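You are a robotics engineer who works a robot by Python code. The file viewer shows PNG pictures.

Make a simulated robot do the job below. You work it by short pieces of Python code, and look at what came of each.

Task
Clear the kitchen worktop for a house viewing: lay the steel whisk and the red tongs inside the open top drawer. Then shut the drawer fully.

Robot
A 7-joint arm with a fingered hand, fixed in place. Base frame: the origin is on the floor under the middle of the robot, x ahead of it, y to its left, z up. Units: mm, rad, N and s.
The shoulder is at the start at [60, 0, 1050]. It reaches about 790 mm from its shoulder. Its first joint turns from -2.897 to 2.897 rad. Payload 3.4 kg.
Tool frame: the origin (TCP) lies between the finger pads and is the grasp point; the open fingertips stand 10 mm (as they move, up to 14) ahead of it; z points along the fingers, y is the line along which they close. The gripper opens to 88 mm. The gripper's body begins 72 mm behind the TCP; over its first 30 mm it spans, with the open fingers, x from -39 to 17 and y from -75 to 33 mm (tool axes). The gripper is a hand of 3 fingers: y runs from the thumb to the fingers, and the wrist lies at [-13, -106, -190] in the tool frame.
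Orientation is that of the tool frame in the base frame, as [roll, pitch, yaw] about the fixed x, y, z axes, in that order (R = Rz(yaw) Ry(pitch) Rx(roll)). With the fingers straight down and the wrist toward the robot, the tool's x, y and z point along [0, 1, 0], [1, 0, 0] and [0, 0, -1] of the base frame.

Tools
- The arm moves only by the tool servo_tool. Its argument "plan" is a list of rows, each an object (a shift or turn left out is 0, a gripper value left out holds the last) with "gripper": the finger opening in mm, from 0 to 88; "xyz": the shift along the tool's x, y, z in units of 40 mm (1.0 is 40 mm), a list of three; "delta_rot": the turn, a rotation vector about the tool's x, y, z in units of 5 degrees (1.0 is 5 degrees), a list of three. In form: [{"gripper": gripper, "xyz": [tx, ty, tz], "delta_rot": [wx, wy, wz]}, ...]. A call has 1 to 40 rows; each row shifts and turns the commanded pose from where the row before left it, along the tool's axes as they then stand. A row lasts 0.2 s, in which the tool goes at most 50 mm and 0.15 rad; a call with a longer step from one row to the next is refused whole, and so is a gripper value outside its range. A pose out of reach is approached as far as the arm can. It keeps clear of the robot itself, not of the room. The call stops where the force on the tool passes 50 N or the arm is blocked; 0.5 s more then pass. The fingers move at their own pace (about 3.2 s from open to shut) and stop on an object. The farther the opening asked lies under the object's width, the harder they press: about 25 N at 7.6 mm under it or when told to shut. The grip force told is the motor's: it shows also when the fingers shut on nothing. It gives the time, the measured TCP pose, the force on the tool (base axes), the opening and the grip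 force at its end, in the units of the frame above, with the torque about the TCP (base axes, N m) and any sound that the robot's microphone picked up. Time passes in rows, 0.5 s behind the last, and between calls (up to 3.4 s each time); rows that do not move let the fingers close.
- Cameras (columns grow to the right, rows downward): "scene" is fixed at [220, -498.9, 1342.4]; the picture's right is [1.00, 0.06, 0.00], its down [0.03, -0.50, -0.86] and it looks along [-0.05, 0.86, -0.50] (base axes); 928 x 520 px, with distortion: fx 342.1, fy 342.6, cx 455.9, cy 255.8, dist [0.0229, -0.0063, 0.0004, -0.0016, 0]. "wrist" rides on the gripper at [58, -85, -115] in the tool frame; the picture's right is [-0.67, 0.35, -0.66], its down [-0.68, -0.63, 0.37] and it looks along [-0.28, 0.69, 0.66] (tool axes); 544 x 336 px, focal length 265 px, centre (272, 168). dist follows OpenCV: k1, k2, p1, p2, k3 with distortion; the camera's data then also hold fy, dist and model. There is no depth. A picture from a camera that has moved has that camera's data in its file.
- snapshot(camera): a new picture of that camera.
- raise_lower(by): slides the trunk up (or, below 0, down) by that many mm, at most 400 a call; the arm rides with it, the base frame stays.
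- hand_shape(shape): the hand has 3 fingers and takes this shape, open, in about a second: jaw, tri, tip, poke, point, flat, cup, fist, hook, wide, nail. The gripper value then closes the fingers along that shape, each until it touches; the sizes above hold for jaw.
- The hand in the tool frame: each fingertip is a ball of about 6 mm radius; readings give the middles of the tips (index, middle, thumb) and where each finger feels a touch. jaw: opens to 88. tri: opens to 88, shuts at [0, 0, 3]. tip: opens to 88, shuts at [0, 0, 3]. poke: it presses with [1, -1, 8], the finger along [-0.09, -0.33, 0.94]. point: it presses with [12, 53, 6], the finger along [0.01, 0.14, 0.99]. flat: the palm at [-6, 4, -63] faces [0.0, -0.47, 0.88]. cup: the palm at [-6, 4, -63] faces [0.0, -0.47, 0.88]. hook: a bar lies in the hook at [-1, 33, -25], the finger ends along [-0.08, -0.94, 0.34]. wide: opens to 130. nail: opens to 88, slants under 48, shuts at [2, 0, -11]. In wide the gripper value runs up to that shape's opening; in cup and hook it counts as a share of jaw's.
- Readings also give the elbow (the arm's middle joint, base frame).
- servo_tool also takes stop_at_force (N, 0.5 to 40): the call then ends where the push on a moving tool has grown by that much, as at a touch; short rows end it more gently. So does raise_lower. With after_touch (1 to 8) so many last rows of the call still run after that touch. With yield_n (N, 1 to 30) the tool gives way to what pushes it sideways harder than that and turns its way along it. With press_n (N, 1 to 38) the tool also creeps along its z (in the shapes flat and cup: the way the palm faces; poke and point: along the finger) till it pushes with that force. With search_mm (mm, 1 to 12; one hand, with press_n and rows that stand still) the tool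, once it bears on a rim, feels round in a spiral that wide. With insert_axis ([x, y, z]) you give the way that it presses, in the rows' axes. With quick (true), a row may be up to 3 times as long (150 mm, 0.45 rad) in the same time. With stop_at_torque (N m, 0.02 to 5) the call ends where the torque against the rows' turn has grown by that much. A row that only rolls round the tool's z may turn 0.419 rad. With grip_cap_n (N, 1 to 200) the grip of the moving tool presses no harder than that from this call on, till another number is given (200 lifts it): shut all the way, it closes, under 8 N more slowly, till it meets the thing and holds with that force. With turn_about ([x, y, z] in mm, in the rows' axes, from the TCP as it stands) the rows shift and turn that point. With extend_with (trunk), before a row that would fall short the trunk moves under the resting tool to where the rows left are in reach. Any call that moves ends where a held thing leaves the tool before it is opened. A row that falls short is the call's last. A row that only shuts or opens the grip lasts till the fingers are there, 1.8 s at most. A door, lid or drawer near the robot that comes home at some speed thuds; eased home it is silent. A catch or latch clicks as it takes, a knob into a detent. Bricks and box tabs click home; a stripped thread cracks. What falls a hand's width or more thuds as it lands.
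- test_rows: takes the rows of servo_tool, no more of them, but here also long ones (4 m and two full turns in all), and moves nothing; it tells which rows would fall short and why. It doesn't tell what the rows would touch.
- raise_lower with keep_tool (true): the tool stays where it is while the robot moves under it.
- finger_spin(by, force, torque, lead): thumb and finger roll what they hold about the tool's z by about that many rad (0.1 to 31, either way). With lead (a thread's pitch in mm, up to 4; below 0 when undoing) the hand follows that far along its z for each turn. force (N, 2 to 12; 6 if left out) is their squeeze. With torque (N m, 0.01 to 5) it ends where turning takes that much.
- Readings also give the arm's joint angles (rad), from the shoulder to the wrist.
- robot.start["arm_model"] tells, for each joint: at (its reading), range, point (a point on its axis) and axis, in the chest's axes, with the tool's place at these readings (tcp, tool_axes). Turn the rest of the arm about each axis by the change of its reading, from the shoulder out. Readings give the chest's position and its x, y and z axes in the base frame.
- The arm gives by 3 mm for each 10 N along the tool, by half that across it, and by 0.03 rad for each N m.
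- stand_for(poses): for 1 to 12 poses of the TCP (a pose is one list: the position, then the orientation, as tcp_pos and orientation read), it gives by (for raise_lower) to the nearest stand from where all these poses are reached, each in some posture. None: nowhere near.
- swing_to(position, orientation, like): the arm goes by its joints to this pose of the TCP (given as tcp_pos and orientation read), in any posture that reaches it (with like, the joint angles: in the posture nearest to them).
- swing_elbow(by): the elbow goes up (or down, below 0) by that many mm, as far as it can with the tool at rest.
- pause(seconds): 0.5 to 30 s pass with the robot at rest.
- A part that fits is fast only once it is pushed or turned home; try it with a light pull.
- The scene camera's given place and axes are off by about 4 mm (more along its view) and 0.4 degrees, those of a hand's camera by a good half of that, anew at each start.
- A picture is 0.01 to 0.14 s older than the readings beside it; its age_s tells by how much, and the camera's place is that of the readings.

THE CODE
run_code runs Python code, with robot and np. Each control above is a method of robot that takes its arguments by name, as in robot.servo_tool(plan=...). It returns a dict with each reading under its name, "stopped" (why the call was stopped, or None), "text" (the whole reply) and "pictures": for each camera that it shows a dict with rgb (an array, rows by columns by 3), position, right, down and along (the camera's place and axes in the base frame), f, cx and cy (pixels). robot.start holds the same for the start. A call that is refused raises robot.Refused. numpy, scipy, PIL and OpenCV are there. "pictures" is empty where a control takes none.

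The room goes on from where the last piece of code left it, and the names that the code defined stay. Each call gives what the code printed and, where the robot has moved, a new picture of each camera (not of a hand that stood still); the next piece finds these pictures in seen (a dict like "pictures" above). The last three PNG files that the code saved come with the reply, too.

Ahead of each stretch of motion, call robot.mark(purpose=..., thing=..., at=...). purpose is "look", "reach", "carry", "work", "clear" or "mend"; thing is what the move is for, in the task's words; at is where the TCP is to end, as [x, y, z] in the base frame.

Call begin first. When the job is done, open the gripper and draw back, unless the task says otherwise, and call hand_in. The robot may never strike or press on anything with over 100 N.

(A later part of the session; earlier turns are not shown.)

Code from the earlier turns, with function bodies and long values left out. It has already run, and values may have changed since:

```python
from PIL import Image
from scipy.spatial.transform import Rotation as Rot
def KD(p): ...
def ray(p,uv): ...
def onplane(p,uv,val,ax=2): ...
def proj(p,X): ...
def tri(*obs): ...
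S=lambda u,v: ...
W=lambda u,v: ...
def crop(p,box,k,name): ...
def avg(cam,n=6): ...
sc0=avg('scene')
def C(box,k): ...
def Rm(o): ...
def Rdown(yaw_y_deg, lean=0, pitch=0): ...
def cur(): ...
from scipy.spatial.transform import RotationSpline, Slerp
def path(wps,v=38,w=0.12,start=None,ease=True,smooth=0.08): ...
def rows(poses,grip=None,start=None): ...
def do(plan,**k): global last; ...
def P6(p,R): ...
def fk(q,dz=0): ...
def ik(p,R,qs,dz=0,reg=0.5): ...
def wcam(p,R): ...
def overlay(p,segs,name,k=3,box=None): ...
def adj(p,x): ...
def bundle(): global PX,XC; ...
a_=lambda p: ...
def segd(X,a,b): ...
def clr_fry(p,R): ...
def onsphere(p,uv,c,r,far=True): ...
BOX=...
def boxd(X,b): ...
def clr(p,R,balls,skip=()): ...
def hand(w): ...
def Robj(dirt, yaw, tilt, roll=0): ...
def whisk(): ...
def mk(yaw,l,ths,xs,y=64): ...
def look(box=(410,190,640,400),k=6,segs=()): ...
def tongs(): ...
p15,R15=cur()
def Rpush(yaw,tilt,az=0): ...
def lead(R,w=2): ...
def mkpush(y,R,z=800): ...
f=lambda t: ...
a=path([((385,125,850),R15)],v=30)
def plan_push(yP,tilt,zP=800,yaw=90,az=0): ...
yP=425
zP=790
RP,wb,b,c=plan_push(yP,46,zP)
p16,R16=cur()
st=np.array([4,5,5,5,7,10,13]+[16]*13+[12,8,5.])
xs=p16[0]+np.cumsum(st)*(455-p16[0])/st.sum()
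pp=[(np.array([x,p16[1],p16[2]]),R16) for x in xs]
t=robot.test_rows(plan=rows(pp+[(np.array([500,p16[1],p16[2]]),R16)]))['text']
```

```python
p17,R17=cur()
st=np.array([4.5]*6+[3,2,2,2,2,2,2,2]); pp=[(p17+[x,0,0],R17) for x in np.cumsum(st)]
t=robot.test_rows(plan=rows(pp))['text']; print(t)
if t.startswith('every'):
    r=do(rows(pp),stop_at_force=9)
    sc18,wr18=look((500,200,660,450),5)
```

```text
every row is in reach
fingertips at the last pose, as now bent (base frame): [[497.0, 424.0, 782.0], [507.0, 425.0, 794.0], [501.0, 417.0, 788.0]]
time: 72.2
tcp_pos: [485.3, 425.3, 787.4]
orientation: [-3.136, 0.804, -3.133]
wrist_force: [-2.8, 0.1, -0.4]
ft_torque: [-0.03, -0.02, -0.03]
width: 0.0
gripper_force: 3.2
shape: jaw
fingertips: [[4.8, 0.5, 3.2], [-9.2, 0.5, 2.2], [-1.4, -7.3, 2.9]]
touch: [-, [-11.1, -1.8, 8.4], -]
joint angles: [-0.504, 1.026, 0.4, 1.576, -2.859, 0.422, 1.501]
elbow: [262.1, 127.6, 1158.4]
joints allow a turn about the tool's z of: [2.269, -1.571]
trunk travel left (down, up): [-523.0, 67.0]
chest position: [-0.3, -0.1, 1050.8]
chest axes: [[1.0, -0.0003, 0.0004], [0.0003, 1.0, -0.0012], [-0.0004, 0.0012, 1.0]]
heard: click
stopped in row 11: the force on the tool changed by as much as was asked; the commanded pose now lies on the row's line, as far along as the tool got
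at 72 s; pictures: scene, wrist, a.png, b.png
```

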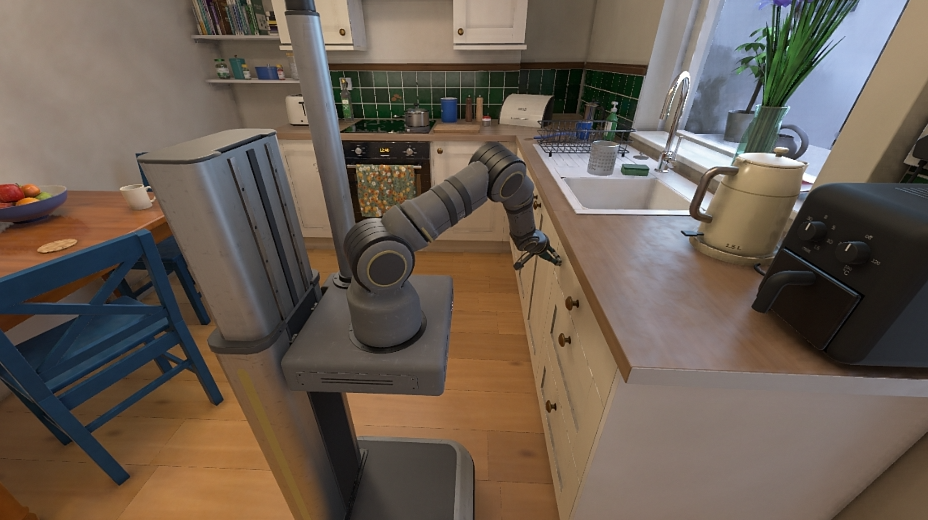

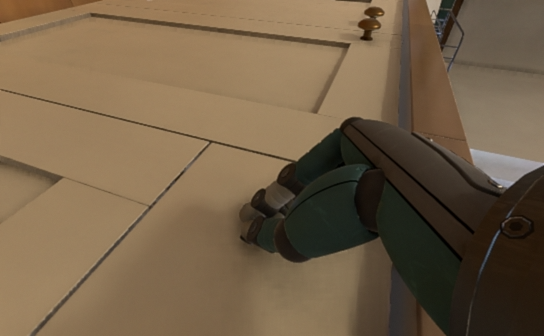

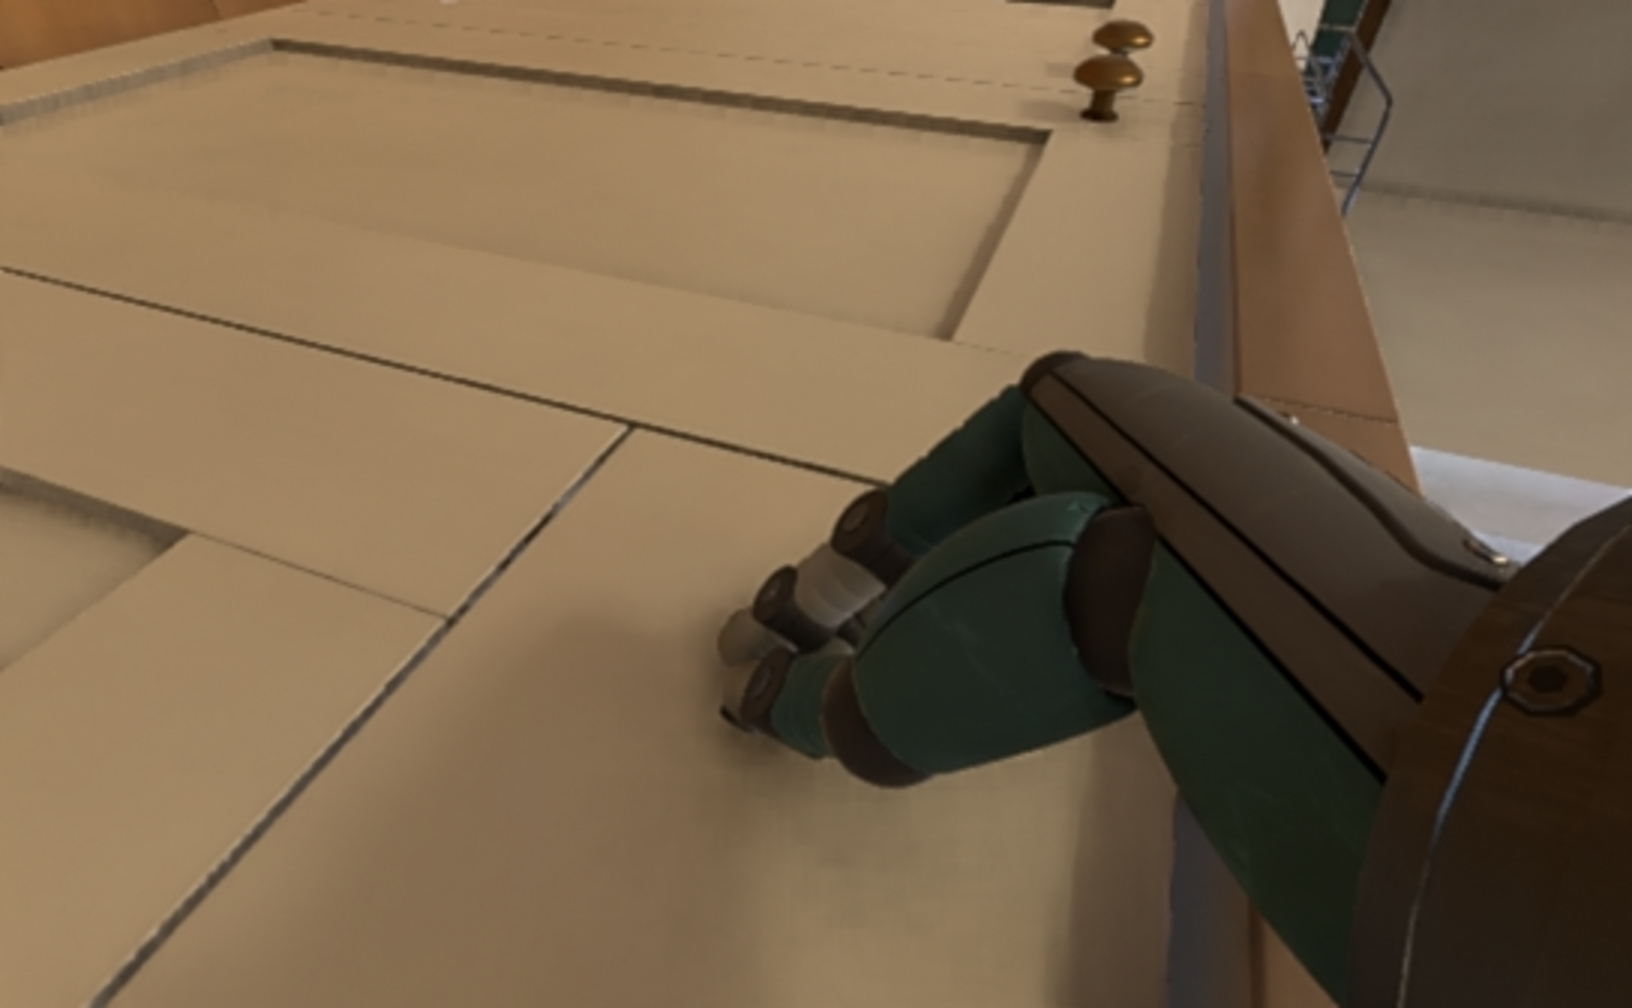

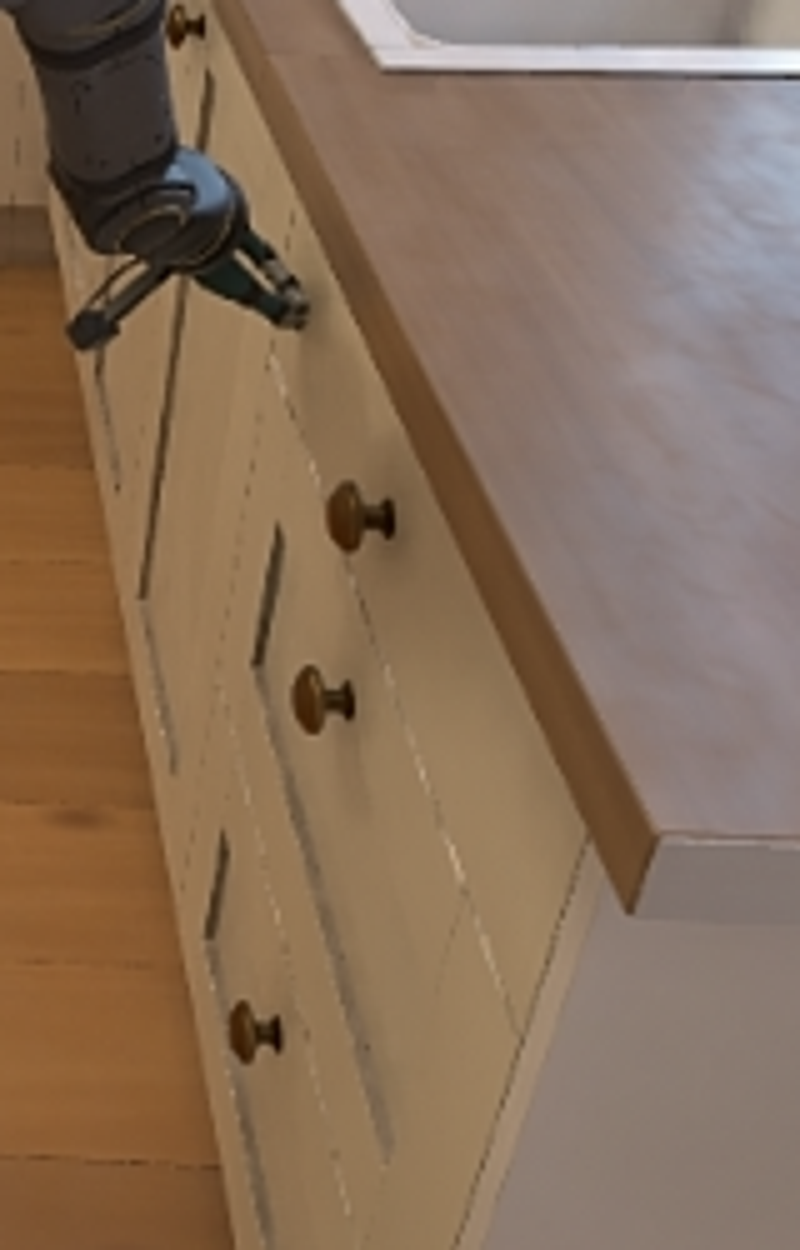

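```python
p18,R18=cur(); end=p18+[-125,0,50]
robot.mark(purpose='clear',thing='top drawer',at=end.round().tolist())
pp=path([(p18+[-45,0,8],R18),(end,R18)],v=13)
r=do(rows(pp,grip=lambda i,n:88 if i>=2 else None))
sc19,wr19=look((500,200,660,450),5)
dif=np.abs(sc19['rgb'].astype(int)-sc0['rgb'].astype(int)).max(2)
Image.fromarray(np.clip(dif*4,0,255).astype(np.uint8)).resize((1392,780)).save('c.png')
```

```text
time: 75.4
tcp_pos: [361.8, 424.0, 838.6]
orientation: [-3.131, 0.804, -3.13]
wrist_force: [0.4, -0.1, -0.2]
ft_torque: [0.01, 0.0, 0.01]
width: 81.3
gripper_force: 0.0
shape: jaw
fingertips: [[4.8, 46.8, 2.4], [-9.1, 50.3, 3.2], [0.5, -50.8, 1.3]]
joint angles: [-0.579, 0.733, 0.541, 1.997, -2.55, 0.649, 1.398]
elbow: [215.8, 121.7, 1224.2]
joints allow a turn about the tool's z of: [2.443, -0.524]
trunk travel left (down, up): [-523.0, 67.0]
chest position: [-0.3, -0.2, 1050.4]
chest axes: [[1.0, 0.0, 0.0004], [0.0, 1.0, -0.0012], [-0.0004, 0.0012, 1.0]]
at 77 s; pictures: scene, wrist, a.png, b.png, c.png
```

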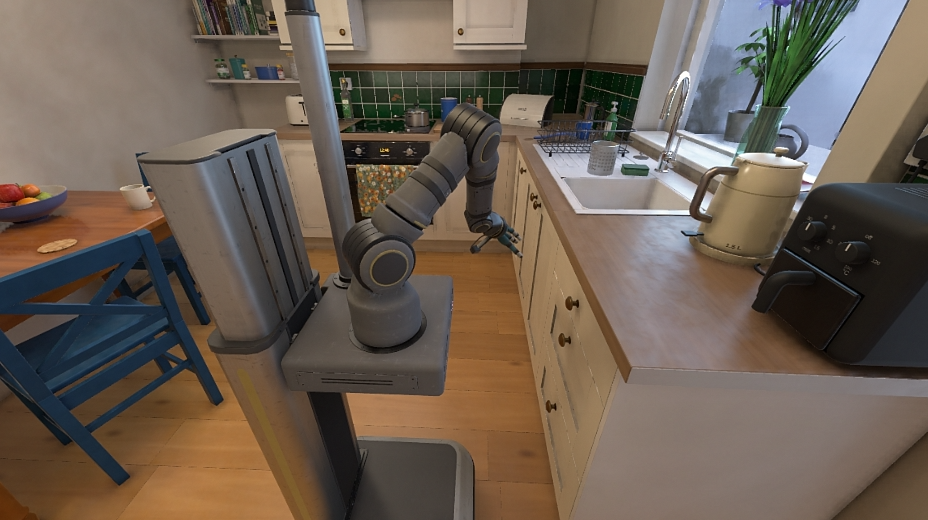

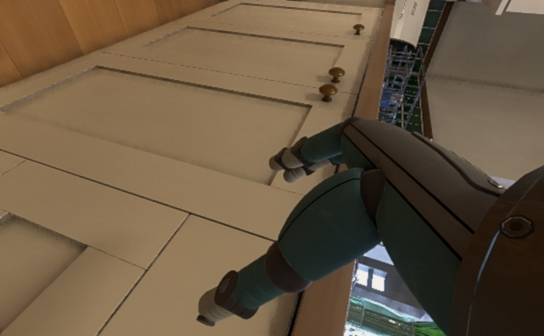

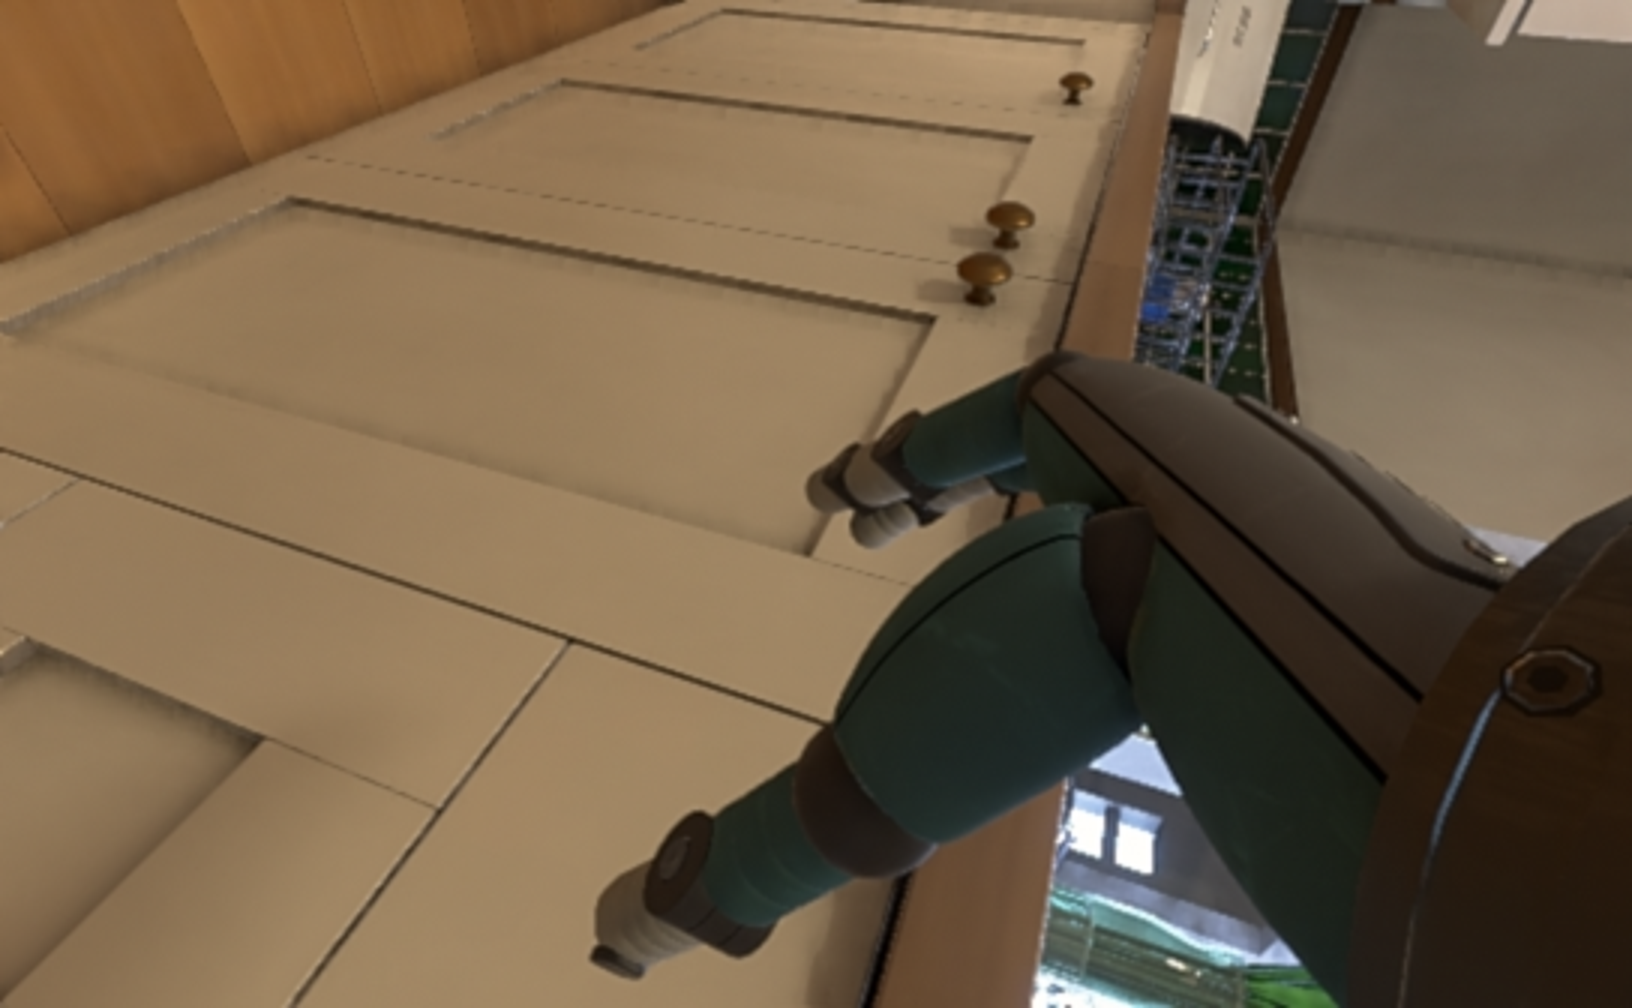

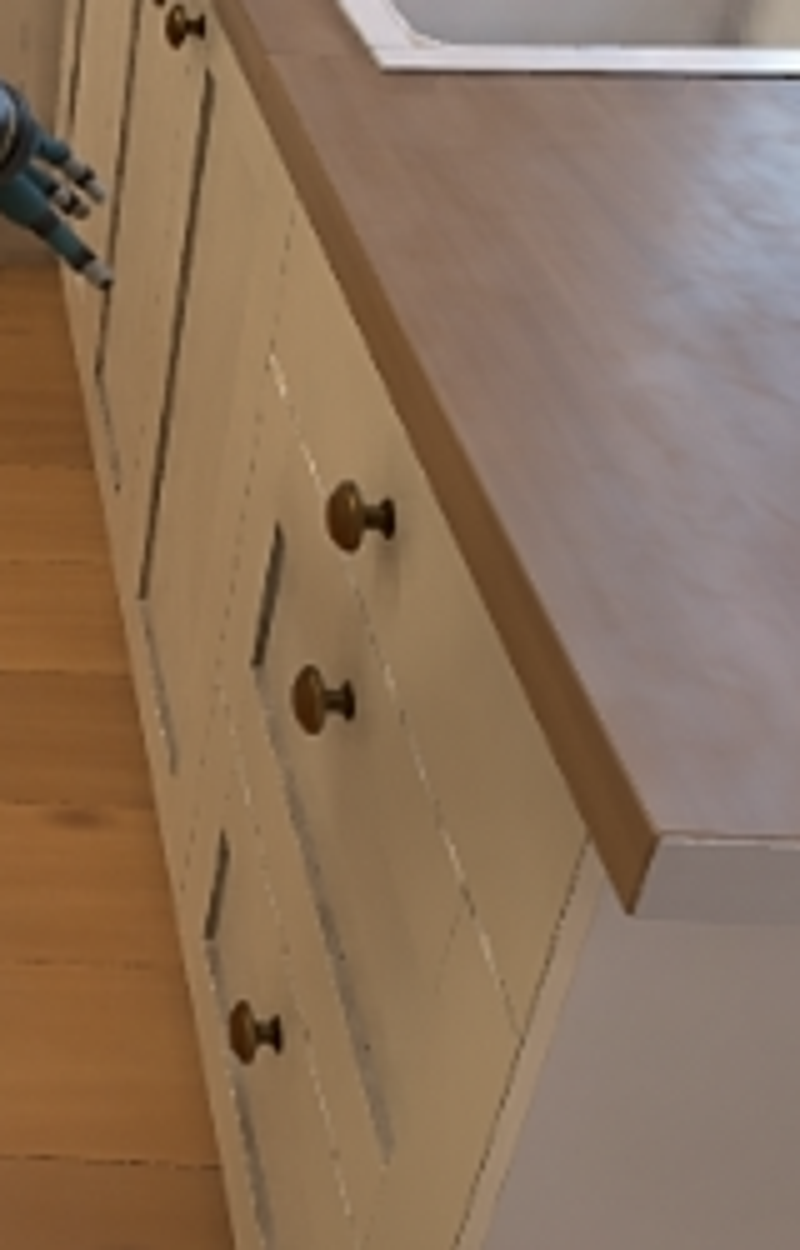

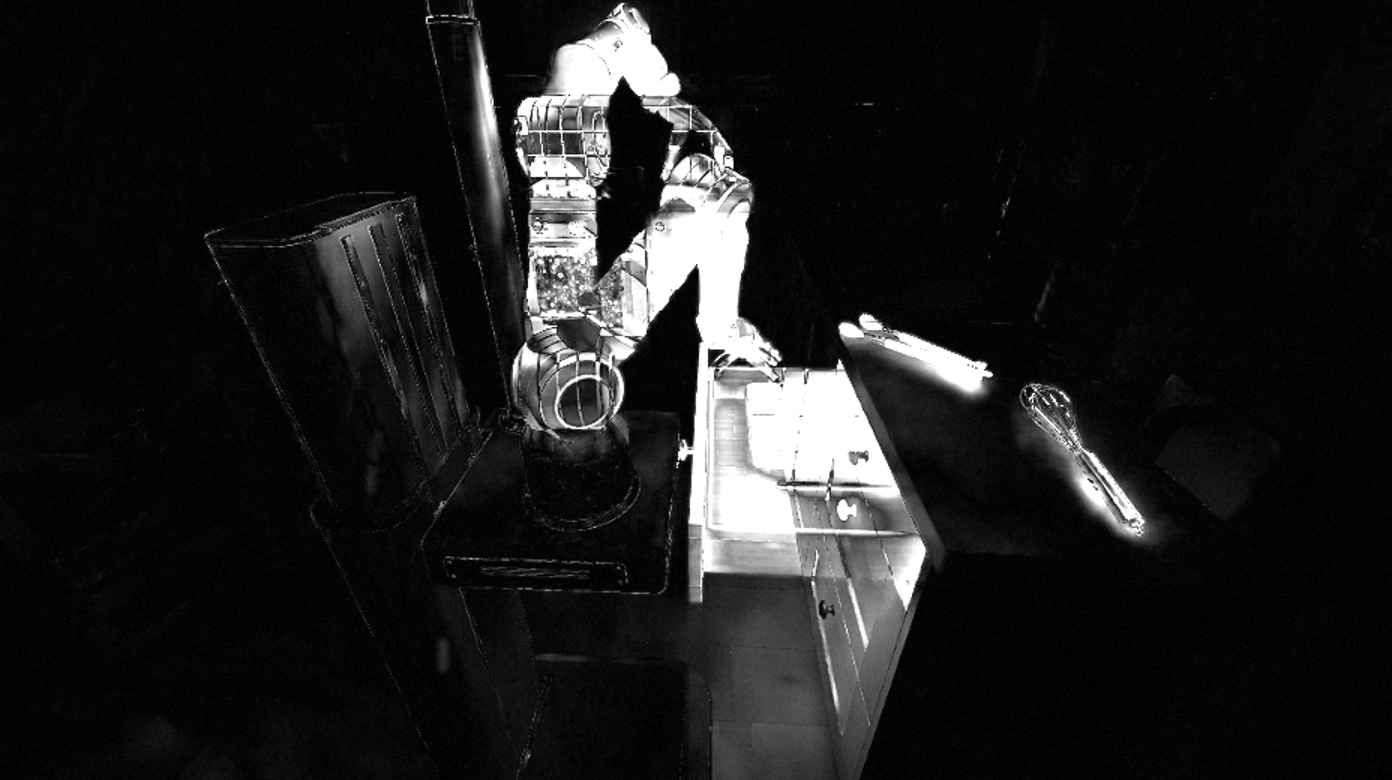

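Request:
hand_in()

```text
Handed in.
```

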